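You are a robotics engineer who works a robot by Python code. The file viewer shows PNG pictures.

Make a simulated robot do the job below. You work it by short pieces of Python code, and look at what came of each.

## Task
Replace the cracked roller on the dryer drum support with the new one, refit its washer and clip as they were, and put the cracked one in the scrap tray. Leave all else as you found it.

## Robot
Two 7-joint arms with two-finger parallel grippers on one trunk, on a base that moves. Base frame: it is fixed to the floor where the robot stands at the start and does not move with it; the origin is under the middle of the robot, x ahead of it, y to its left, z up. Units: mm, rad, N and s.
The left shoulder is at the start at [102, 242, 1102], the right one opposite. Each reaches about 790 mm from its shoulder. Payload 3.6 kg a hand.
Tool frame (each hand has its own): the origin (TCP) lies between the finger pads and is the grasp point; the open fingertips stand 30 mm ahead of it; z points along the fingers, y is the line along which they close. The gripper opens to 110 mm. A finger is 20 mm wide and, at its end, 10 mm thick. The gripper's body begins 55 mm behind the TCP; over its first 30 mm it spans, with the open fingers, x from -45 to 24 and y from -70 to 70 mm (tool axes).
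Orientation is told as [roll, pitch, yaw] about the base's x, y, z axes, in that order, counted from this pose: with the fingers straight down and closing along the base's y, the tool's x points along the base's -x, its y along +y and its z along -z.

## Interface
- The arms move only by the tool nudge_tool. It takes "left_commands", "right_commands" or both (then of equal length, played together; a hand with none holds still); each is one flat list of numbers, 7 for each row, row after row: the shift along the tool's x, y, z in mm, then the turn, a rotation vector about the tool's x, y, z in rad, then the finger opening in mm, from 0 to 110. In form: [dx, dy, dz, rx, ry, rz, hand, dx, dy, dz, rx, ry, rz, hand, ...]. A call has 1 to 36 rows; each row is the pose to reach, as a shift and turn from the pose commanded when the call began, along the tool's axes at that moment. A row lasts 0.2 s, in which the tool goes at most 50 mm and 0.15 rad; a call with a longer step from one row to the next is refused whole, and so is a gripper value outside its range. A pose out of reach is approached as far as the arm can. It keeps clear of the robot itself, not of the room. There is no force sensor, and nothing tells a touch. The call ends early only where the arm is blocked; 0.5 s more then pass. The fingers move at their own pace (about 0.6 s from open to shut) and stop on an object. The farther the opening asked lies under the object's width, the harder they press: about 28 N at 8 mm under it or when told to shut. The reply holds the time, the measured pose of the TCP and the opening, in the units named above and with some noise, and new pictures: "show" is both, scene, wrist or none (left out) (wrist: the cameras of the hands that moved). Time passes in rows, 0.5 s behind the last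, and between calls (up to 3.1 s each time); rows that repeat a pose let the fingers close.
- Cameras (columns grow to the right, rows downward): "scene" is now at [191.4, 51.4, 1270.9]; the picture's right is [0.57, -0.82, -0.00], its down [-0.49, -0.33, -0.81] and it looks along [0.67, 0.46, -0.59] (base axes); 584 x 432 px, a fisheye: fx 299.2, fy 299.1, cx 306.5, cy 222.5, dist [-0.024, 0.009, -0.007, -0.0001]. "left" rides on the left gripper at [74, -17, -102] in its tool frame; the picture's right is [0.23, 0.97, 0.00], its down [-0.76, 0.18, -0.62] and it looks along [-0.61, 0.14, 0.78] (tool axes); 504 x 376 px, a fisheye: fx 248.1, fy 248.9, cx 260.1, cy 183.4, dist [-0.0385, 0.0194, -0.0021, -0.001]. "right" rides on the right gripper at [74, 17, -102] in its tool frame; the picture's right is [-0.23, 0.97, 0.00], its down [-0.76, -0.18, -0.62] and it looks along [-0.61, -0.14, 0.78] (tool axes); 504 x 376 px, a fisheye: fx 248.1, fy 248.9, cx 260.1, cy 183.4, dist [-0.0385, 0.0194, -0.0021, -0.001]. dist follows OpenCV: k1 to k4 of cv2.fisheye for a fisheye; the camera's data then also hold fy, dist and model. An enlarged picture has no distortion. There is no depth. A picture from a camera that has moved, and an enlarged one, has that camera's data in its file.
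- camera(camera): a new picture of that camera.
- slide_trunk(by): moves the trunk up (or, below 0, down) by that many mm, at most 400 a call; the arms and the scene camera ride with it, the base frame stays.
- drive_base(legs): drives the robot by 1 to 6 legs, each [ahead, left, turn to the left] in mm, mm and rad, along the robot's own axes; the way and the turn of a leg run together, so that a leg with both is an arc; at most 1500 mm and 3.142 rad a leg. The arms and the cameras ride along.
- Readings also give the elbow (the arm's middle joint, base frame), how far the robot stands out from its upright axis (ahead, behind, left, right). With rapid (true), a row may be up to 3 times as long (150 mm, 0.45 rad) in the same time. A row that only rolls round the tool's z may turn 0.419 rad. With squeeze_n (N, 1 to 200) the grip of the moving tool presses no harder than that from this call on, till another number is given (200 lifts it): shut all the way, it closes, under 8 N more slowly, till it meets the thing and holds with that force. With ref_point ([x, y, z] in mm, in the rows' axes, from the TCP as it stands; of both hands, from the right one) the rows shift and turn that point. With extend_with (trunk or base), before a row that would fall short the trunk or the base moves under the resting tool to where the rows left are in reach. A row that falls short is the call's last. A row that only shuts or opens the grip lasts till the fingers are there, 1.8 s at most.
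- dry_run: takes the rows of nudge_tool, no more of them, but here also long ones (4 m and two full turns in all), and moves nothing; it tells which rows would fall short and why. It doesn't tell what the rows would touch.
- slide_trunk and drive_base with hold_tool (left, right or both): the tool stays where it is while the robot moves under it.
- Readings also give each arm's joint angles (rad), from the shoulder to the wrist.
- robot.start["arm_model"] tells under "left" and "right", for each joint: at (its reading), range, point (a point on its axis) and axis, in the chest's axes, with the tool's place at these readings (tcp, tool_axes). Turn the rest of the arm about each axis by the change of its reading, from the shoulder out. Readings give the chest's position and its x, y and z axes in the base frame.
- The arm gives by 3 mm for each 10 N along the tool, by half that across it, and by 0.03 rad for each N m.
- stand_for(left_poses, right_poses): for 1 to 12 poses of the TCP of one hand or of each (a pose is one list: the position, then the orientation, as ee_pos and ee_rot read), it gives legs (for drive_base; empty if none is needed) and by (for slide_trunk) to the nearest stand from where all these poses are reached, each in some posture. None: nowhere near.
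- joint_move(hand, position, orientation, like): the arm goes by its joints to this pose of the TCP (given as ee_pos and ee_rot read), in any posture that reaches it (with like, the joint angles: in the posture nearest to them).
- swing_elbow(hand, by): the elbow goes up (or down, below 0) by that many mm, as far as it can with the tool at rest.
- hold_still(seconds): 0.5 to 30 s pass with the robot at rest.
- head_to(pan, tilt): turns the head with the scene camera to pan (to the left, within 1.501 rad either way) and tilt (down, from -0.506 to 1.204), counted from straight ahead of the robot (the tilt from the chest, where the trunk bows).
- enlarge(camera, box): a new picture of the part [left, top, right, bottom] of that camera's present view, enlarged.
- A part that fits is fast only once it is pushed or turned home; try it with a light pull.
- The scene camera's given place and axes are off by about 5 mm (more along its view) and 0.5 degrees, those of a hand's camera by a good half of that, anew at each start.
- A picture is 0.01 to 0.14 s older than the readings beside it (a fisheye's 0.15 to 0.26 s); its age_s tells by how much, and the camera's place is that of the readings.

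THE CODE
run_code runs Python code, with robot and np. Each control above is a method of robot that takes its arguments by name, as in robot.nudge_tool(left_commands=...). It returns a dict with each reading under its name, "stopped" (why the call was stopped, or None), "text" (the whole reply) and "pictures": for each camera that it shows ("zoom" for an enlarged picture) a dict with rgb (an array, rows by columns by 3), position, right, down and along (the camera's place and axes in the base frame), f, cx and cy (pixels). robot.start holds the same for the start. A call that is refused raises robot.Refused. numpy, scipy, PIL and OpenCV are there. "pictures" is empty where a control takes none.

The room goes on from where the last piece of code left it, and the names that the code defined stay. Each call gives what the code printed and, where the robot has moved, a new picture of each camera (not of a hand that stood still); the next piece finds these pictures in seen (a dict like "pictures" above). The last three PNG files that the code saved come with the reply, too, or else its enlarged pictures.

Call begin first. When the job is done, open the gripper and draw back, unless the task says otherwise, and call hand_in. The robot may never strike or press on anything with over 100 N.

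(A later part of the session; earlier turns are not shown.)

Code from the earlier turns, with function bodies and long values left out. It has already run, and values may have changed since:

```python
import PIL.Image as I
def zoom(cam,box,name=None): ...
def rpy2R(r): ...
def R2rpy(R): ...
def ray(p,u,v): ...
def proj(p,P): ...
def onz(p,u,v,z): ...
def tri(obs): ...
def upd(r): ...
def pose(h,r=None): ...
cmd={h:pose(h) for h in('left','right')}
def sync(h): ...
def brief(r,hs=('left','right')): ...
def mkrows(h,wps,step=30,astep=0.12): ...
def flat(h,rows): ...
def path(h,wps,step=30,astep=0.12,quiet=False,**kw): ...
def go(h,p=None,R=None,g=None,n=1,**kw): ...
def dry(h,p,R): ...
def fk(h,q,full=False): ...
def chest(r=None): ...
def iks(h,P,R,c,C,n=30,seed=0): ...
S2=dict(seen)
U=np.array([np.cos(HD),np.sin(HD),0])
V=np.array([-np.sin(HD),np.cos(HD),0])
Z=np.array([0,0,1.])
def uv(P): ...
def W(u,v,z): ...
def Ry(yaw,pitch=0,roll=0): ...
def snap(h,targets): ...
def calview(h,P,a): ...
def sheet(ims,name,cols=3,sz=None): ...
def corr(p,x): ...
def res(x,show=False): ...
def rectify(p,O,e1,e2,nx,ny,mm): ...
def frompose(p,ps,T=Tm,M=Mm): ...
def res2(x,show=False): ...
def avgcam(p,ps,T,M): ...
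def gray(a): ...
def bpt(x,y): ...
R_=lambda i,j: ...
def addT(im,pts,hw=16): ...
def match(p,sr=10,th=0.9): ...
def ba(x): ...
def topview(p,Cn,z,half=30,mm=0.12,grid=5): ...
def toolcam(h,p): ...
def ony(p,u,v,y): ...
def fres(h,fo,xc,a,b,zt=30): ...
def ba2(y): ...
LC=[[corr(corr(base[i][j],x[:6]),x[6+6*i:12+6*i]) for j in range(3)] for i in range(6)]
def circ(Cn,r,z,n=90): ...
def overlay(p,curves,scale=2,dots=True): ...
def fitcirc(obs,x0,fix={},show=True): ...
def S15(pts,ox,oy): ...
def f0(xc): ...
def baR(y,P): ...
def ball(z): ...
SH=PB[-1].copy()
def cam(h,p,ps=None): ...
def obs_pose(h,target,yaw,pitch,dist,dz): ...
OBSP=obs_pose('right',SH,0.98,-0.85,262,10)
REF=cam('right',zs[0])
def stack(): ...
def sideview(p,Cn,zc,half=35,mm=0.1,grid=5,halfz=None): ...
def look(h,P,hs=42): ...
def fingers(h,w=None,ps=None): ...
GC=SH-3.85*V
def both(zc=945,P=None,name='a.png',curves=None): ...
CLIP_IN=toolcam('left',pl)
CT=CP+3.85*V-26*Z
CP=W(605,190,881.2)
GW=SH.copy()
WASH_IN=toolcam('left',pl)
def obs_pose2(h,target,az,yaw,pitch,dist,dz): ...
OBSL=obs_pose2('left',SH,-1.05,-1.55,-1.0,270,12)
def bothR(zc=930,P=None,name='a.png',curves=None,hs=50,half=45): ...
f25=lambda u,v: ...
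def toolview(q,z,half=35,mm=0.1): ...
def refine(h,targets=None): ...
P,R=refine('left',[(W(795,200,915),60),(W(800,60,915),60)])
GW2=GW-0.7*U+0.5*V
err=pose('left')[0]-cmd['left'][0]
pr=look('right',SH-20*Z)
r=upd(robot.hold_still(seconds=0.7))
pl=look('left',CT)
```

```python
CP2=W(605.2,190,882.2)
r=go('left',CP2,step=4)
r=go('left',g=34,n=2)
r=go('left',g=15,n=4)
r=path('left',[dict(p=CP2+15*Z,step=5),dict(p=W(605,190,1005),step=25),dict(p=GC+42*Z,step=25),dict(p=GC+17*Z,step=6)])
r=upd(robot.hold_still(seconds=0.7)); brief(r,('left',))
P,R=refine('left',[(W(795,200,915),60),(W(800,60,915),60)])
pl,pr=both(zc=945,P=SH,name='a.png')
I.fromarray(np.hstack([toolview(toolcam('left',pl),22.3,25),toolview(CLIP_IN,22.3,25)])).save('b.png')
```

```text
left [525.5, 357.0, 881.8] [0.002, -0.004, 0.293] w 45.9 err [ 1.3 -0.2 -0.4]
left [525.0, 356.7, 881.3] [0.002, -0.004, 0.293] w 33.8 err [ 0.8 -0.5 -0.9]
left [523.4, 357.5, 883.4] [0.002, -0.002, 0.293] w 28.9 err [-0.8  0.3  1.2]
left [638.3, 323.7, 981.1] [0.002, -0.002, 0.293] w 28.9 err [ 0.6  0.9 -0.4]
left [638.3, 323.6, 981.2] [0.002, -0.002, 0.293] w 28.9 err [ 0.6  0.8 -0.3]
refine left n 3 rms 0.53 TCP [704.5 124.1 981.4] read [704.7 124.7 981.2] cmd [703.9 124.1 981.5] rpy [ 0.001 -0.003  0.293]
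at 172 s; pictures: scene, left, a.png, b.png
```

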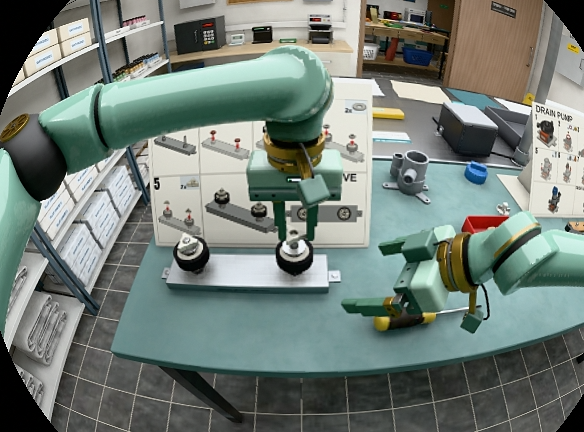

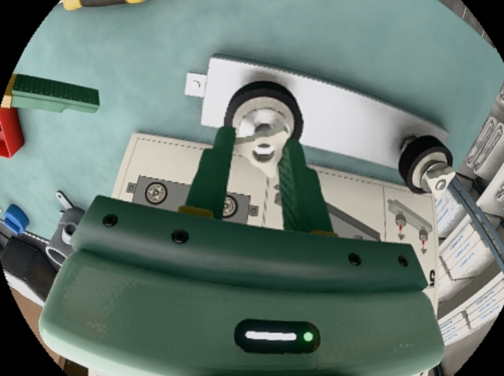

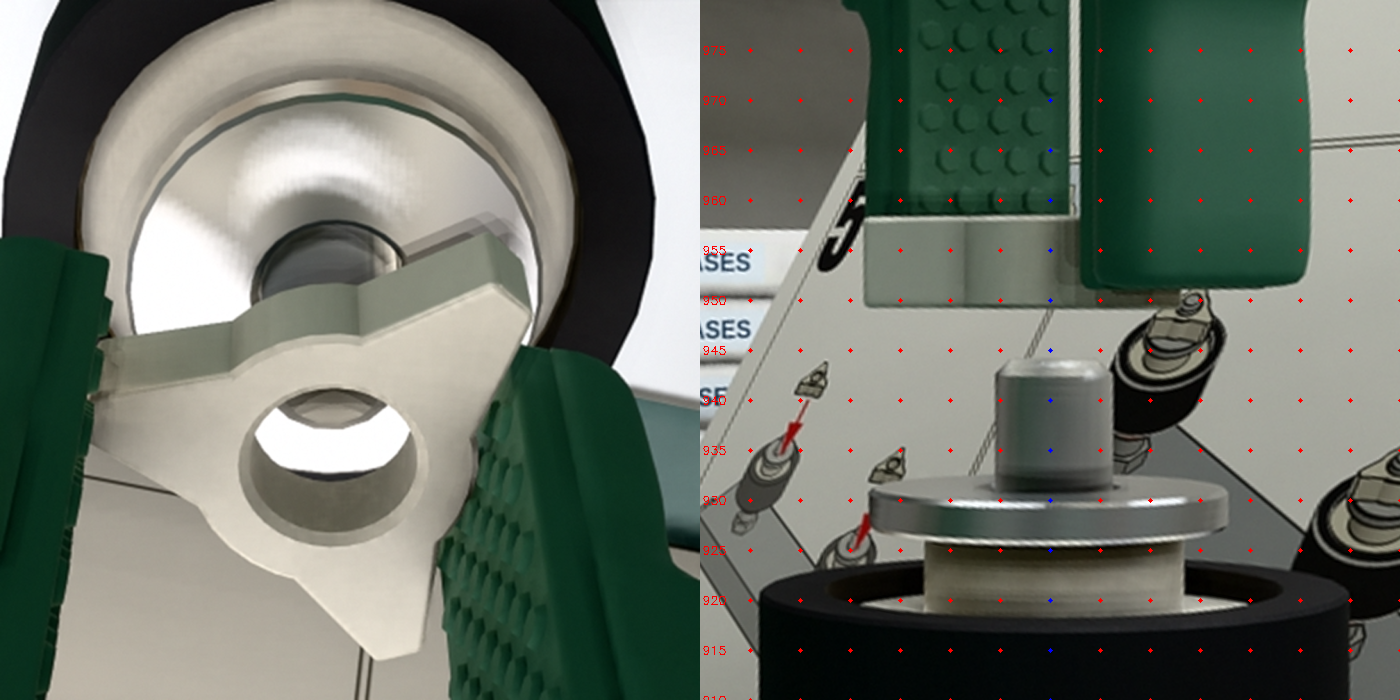

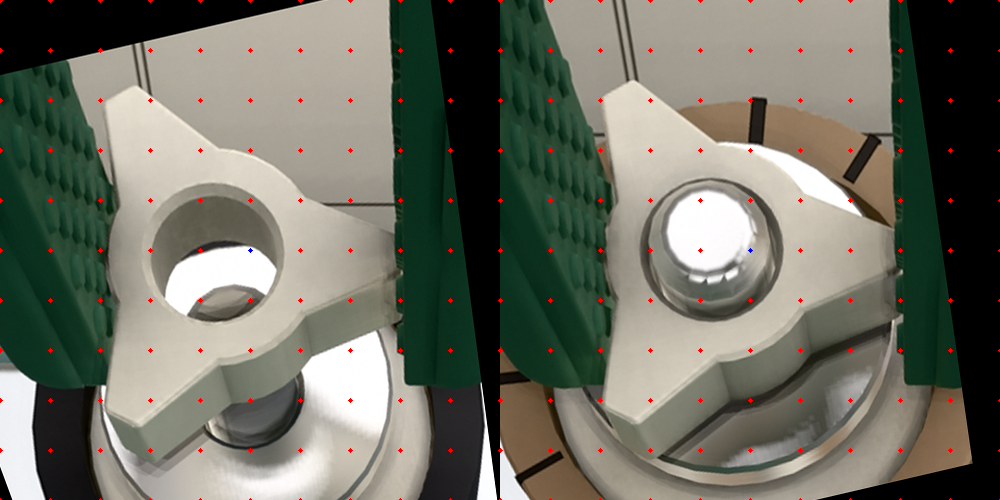

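```python
GC2=GC-0.3*U+0.1*V
r=path('left',[dict(p=GC2+13*Z,step=2),dict(p=GC2+6*Z,step=1)])
err=pose('left')[0]-cmd['left'][0]
both(zc=940,P=SH,name='b.png')
if err[2]<2.5 and not r['stopped']:
    r=go('left',GC2,step=1)
r=upd(robot.hold_still(seconds=0.5)); brief(r,('left',))
pl,pr=both(zc=940,P=SH,name='a.png')
```

```text
left [637.3, 322.6, 970.4] [0.002, -0.002, 0.293] w 28.9 err [-0.1 -0.2 -0.1]
left [637.6, 322.1, 964.9] [0.002, -0.004, 0.293] w 28.9 err [ 0.2 -0.7  0.4]
left [637.6, 322.1, 964.7] [0.002, -0.004, 0.293] w 28.9 err [ 0.2 -0.7  0.2]
at 177 s; pictures: scene, left, b.png, a.png
```

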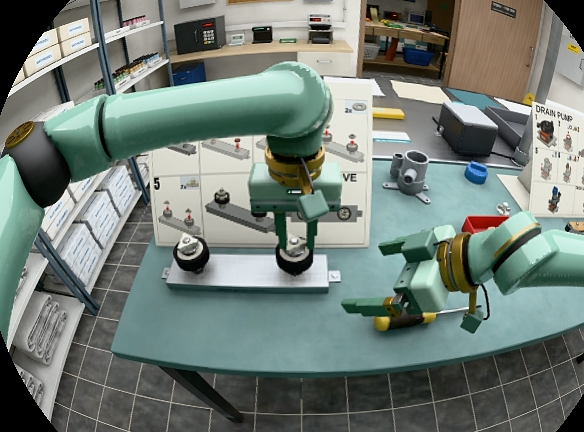

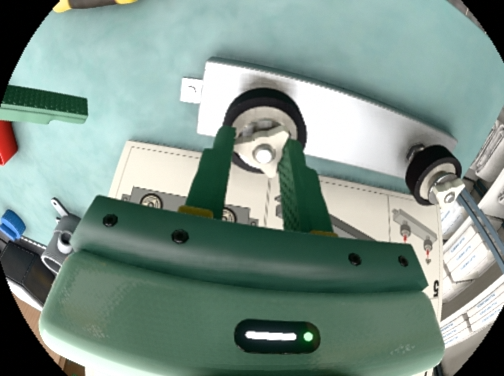

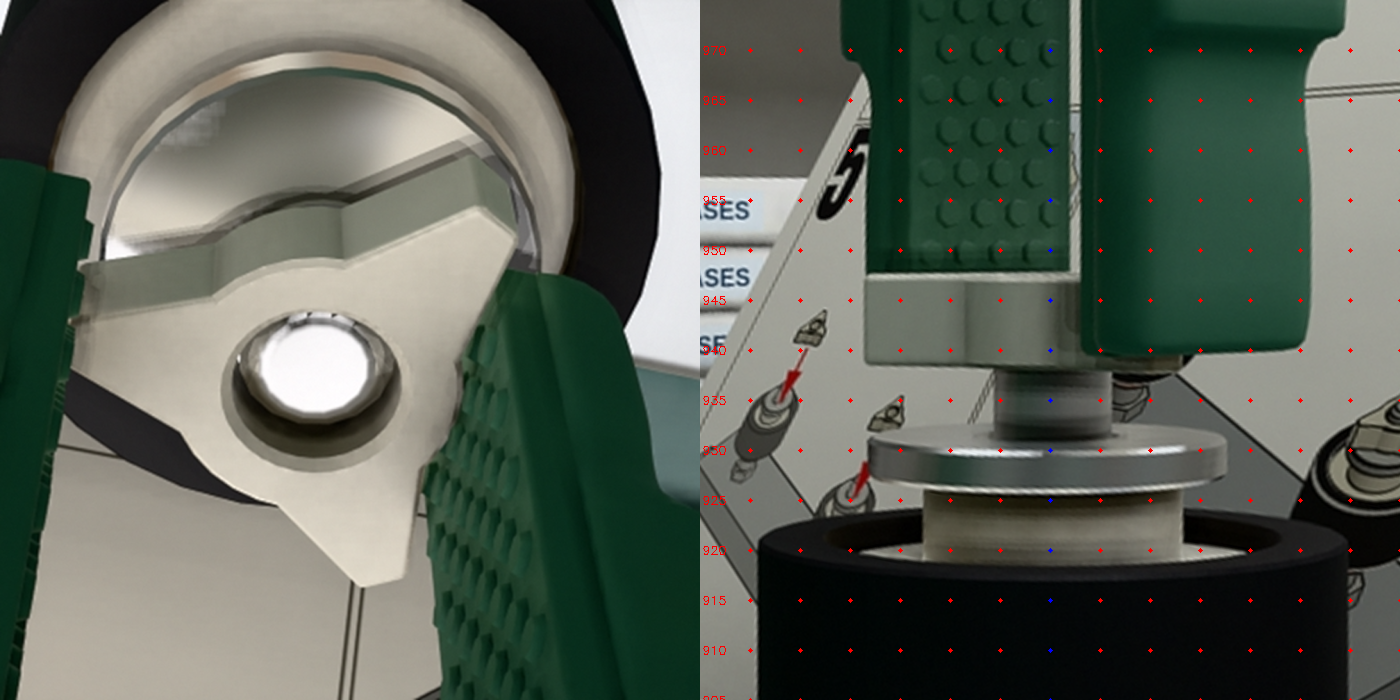

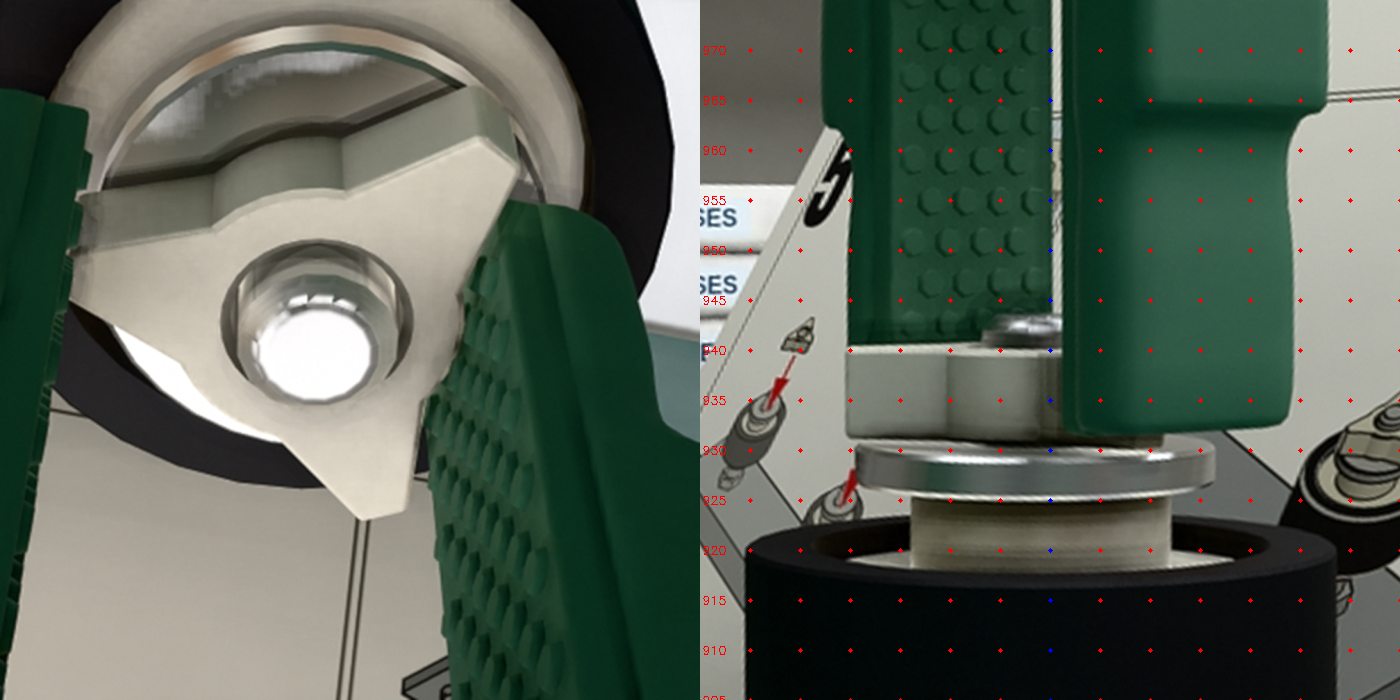

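```python
def rel():
    r=upd(robot.hold_still(seconds=0.5)); brief(r,('left',))
    pr=look('right',SH-5*Z); return sideview(pr,SH,938,half=25,halfz=14,mm=0.07,grid=0)
ims=[sideview(REF,SH,938,half=25,halfz=14,mm=0.07,grid=0),rel()]
go('left',GC2-3.5*Z,step=0.7,quiet=True); ims.append(rel())
go('left',GC2,step=1,quiet=True); ims.append(rel())
go('left',GC2+0.8*Z,quiet=True); ims.append(rel())
go('left',GC2+1.6*Z,quiet=True); ims.append(rel())
sheet(ims,'a.png',cols=2)
```

```text
left [637.6, 322.1, 964.6] [0.002, -0.004, 0.293] w 28.9 err [ 0.2 -0.7  0.1]
left [638.0, 322.4, 964.8] [0.0, -0.007, 0.293] w 28.9 err [ 0.6 -0.4  3.8]
left [638.1, 322.5, 964.8] [-0.002, -0.003, 0.292] w 28.9 err [ 0.7 -0.3  0.3]
left [638.1, 322.4, 964.8] [0.0, -0.003, 0.292] w 28.9 err [ 0.7 -0.4 -0.5]
left [638.1, 322.4, 964.9] [0.003, -0.002, 0.294] w 28.9 err [ 0.7 -0.4 -1.2]
at 182 s; pictures: scene, a.png
```

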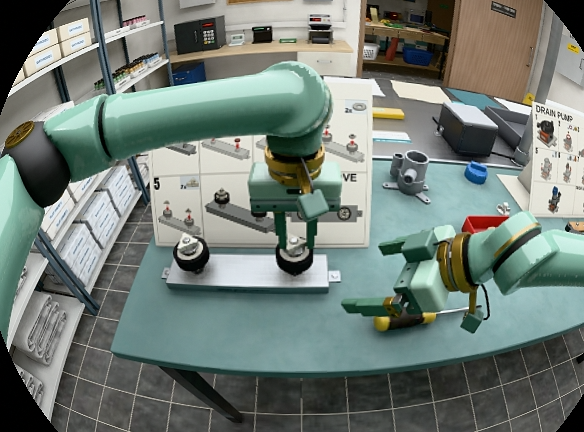

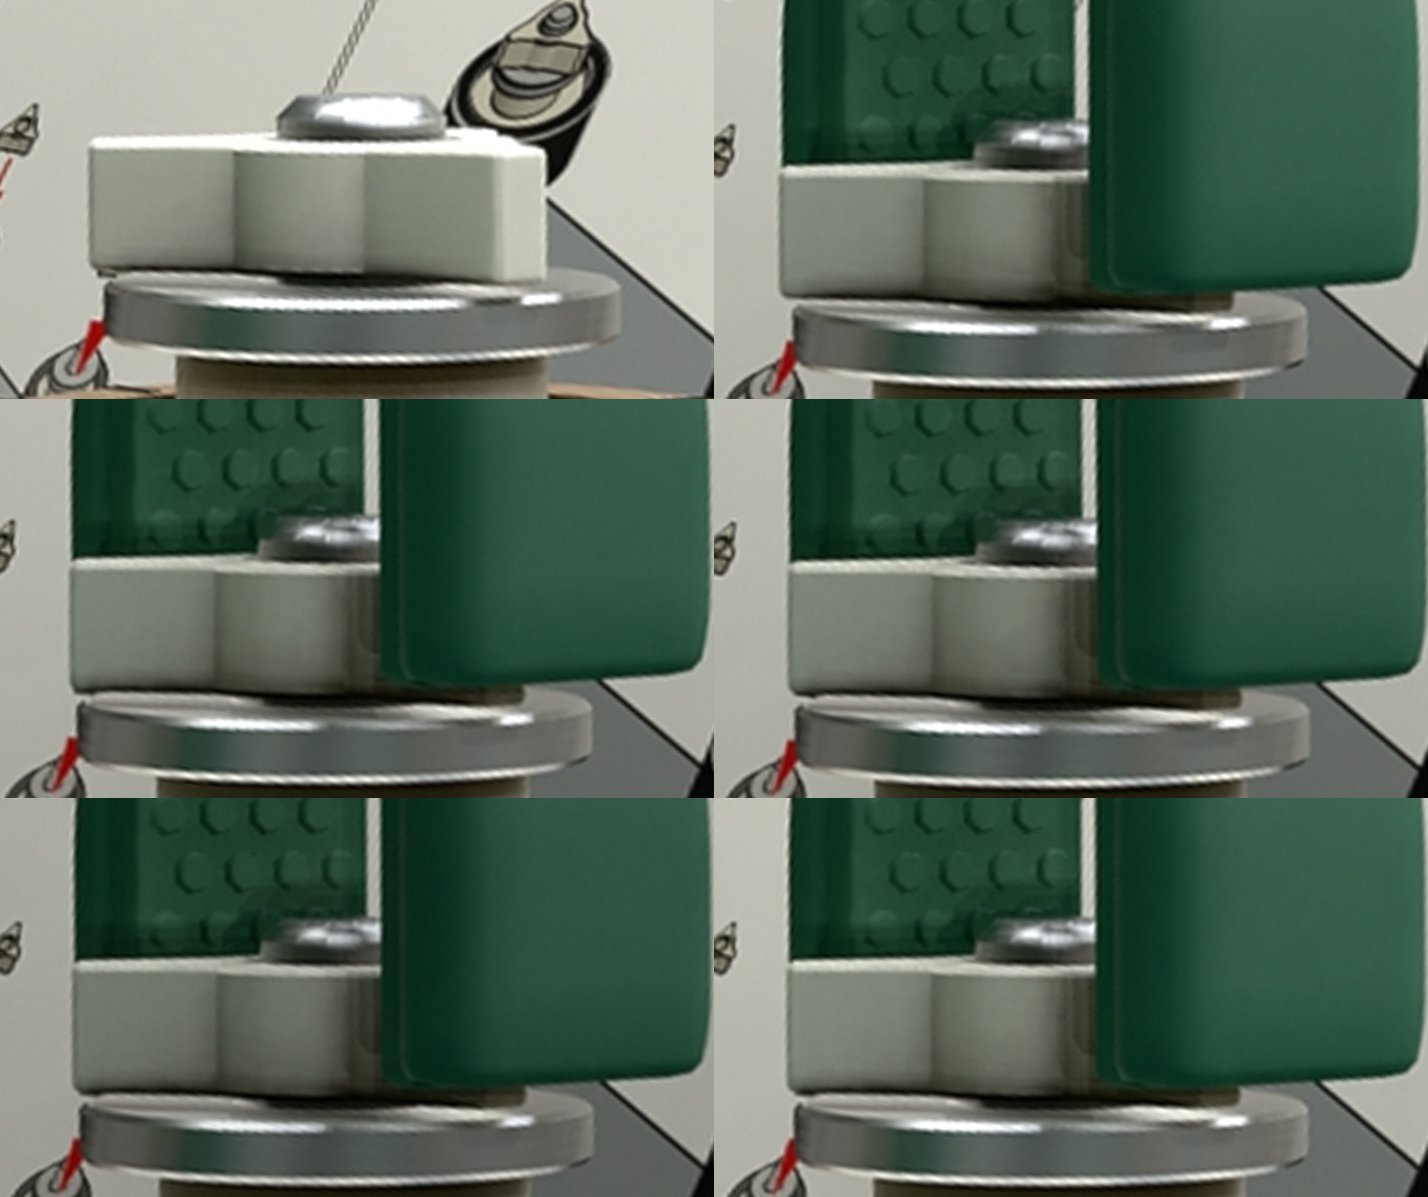

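```python
go('left',GC2+0.2*Z,n=2,quiet=True)
r=go('left',g=48,n=3)
r=path('left',[dict(p=GC2+20*Z,step=5),dict(p=GC2+55*Z,step=15)])
r=upd(robot.hold_still(seconds=0.6))
pr=look('right',SH-22*Z); I.fromarray(np.hstack([sideview(REF,SH,918),sideview(pr,SH,918)])).save('a.png')
pl=look('left',SH-5*Z); I.fromarray(np.hstack([topview(LC[0][0],SH,942.2),topview(pl,SH,942.2)])).save('b.png')
```

```text
left [637.7, 322.1, 965.3] [0.004, -0.002, 0.294] w 47.7 err [ 0.3 -0.7  0.6]
left [636.6, 322.6, 1019.3] [0.004, -0.004, 0.294] w 47.7 err [-0.8 -0.2 -0.2]
at 186 s; pictures: scene, left, a.png, b.png
```

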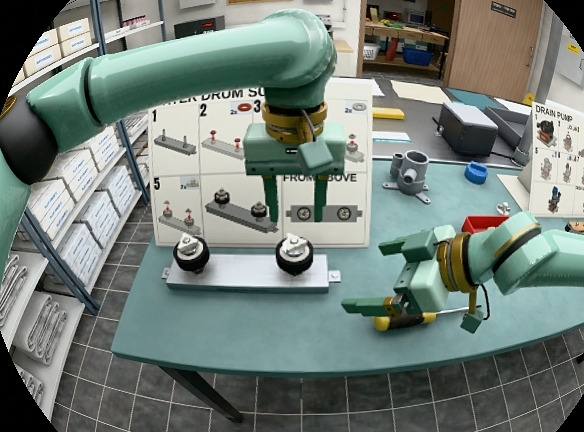

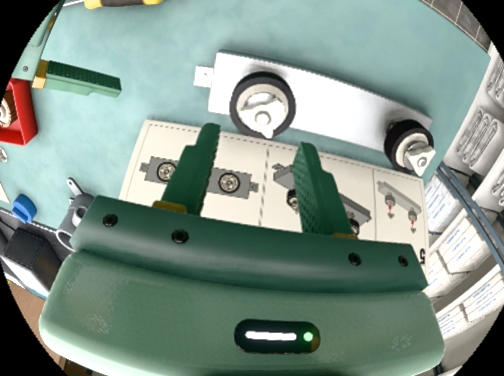

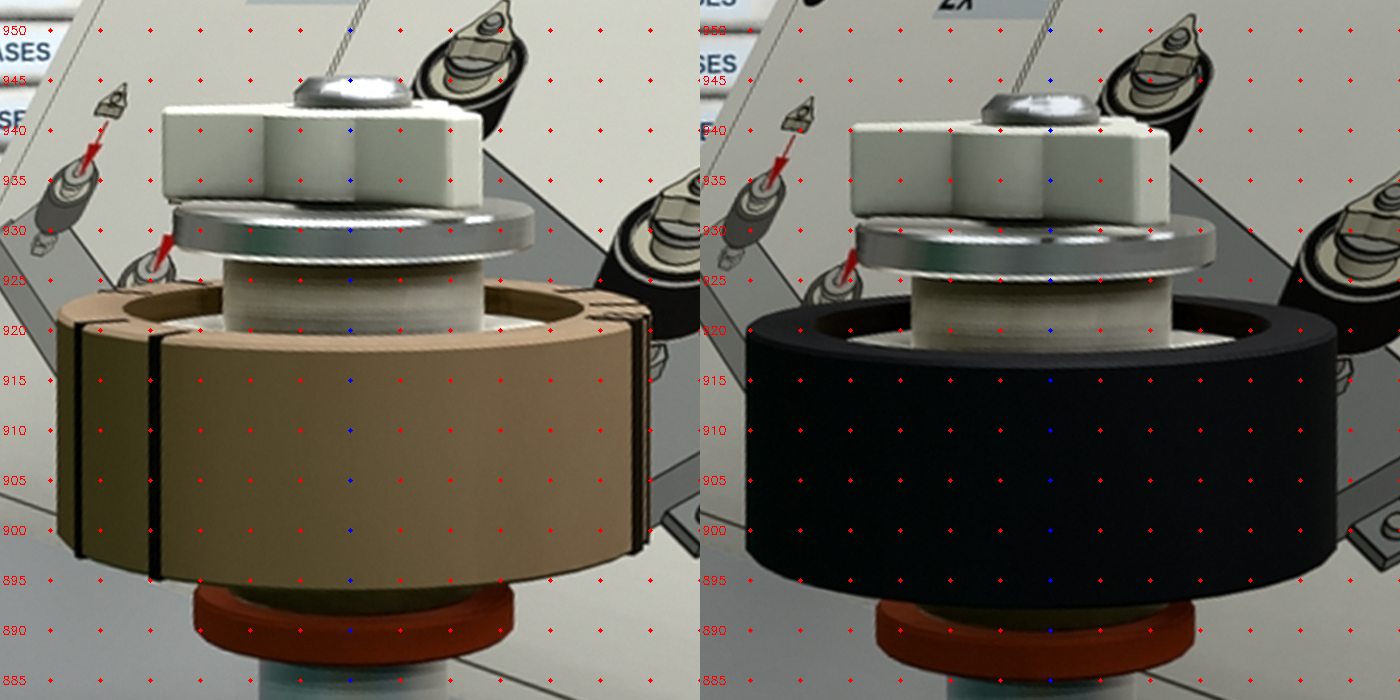

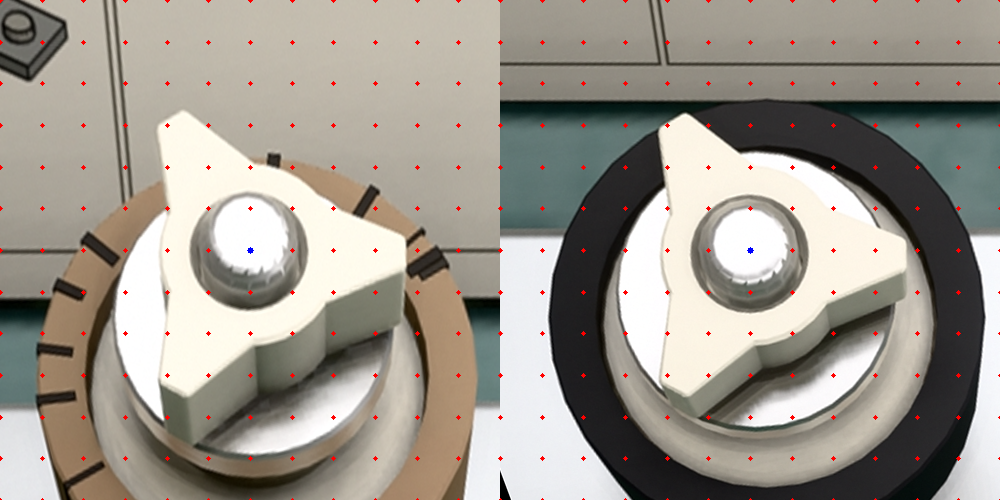

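```python
r=path('left',[dict(p=W(660,200,1070),g=110),dict(p=W(570,400,1090))])
r=path('right',[dict(p=OBSP[0]+80*Z,step=20),dict(p=W(580,-150,1080),R=Ry(0.5,-0.1)),dict(p=W(560,-260,1085),R=Ry(0.4,0))])
r=upd(robot.hold_still(seconds=2))
f=robot.camera(camera='scene')['pictures']['scene']
I.fromarray(np.hstack([S2['scene']['rgb'],f['rgb']])).save('a.png')
zoom('scene',[155,170,355,330],'b.png'); zoom('scene',[370,140,540,340],'c.png');
```

```text
left [429.4, 548.2, 1089.1] [-0.002, -0.001, 0.293] w 109.8 err [-0.2  0.2 -0.9]
right [610.2, -85.9, 1085.2] [0.003, 0.0, 0.699] w 109.8 err [-1.1  0.7  0.2]
at 194 s; pictures: scene, right, left, a.png, b.png, c.png
```

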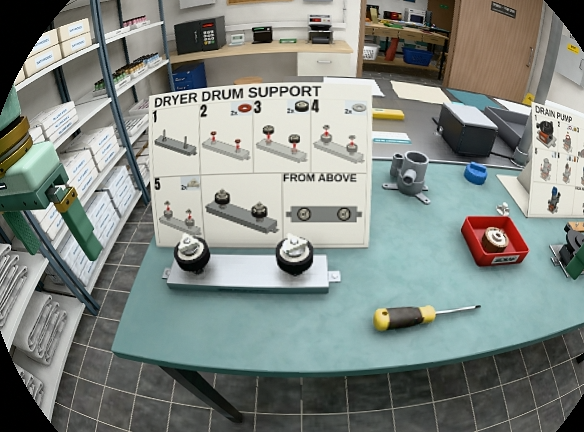

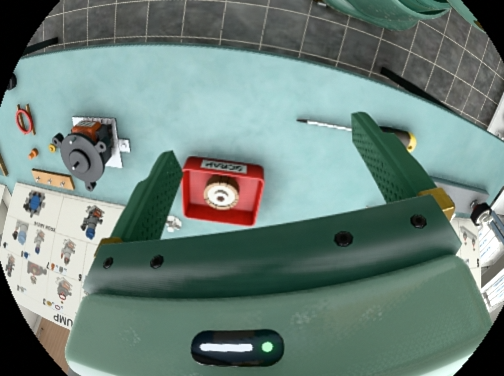

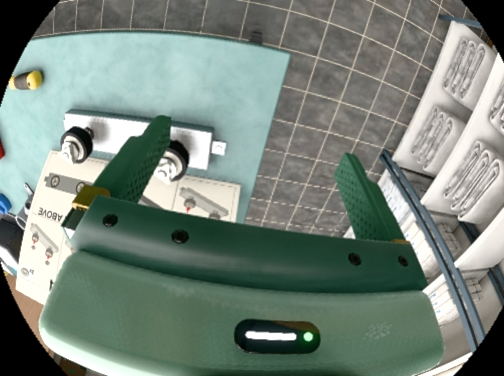

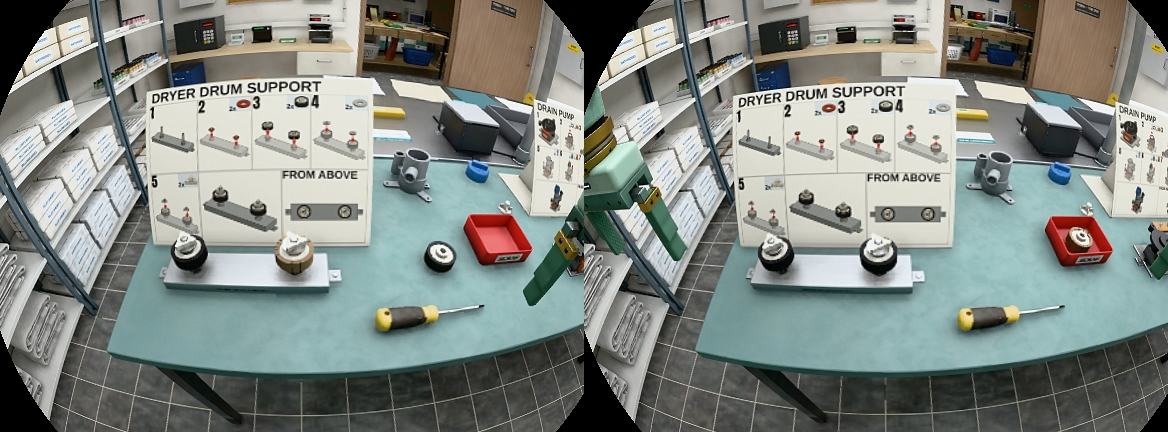

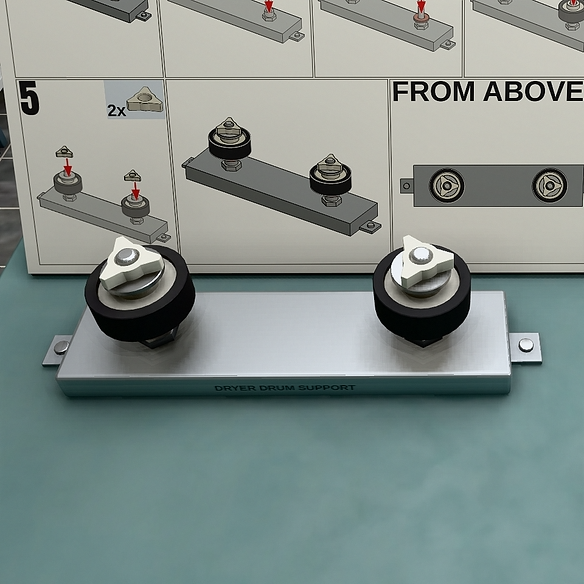

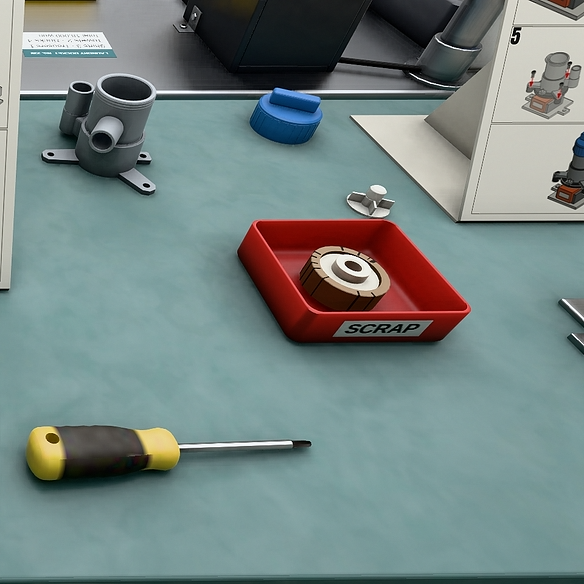

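Request:
hand_in()

```text
Handed in.
```

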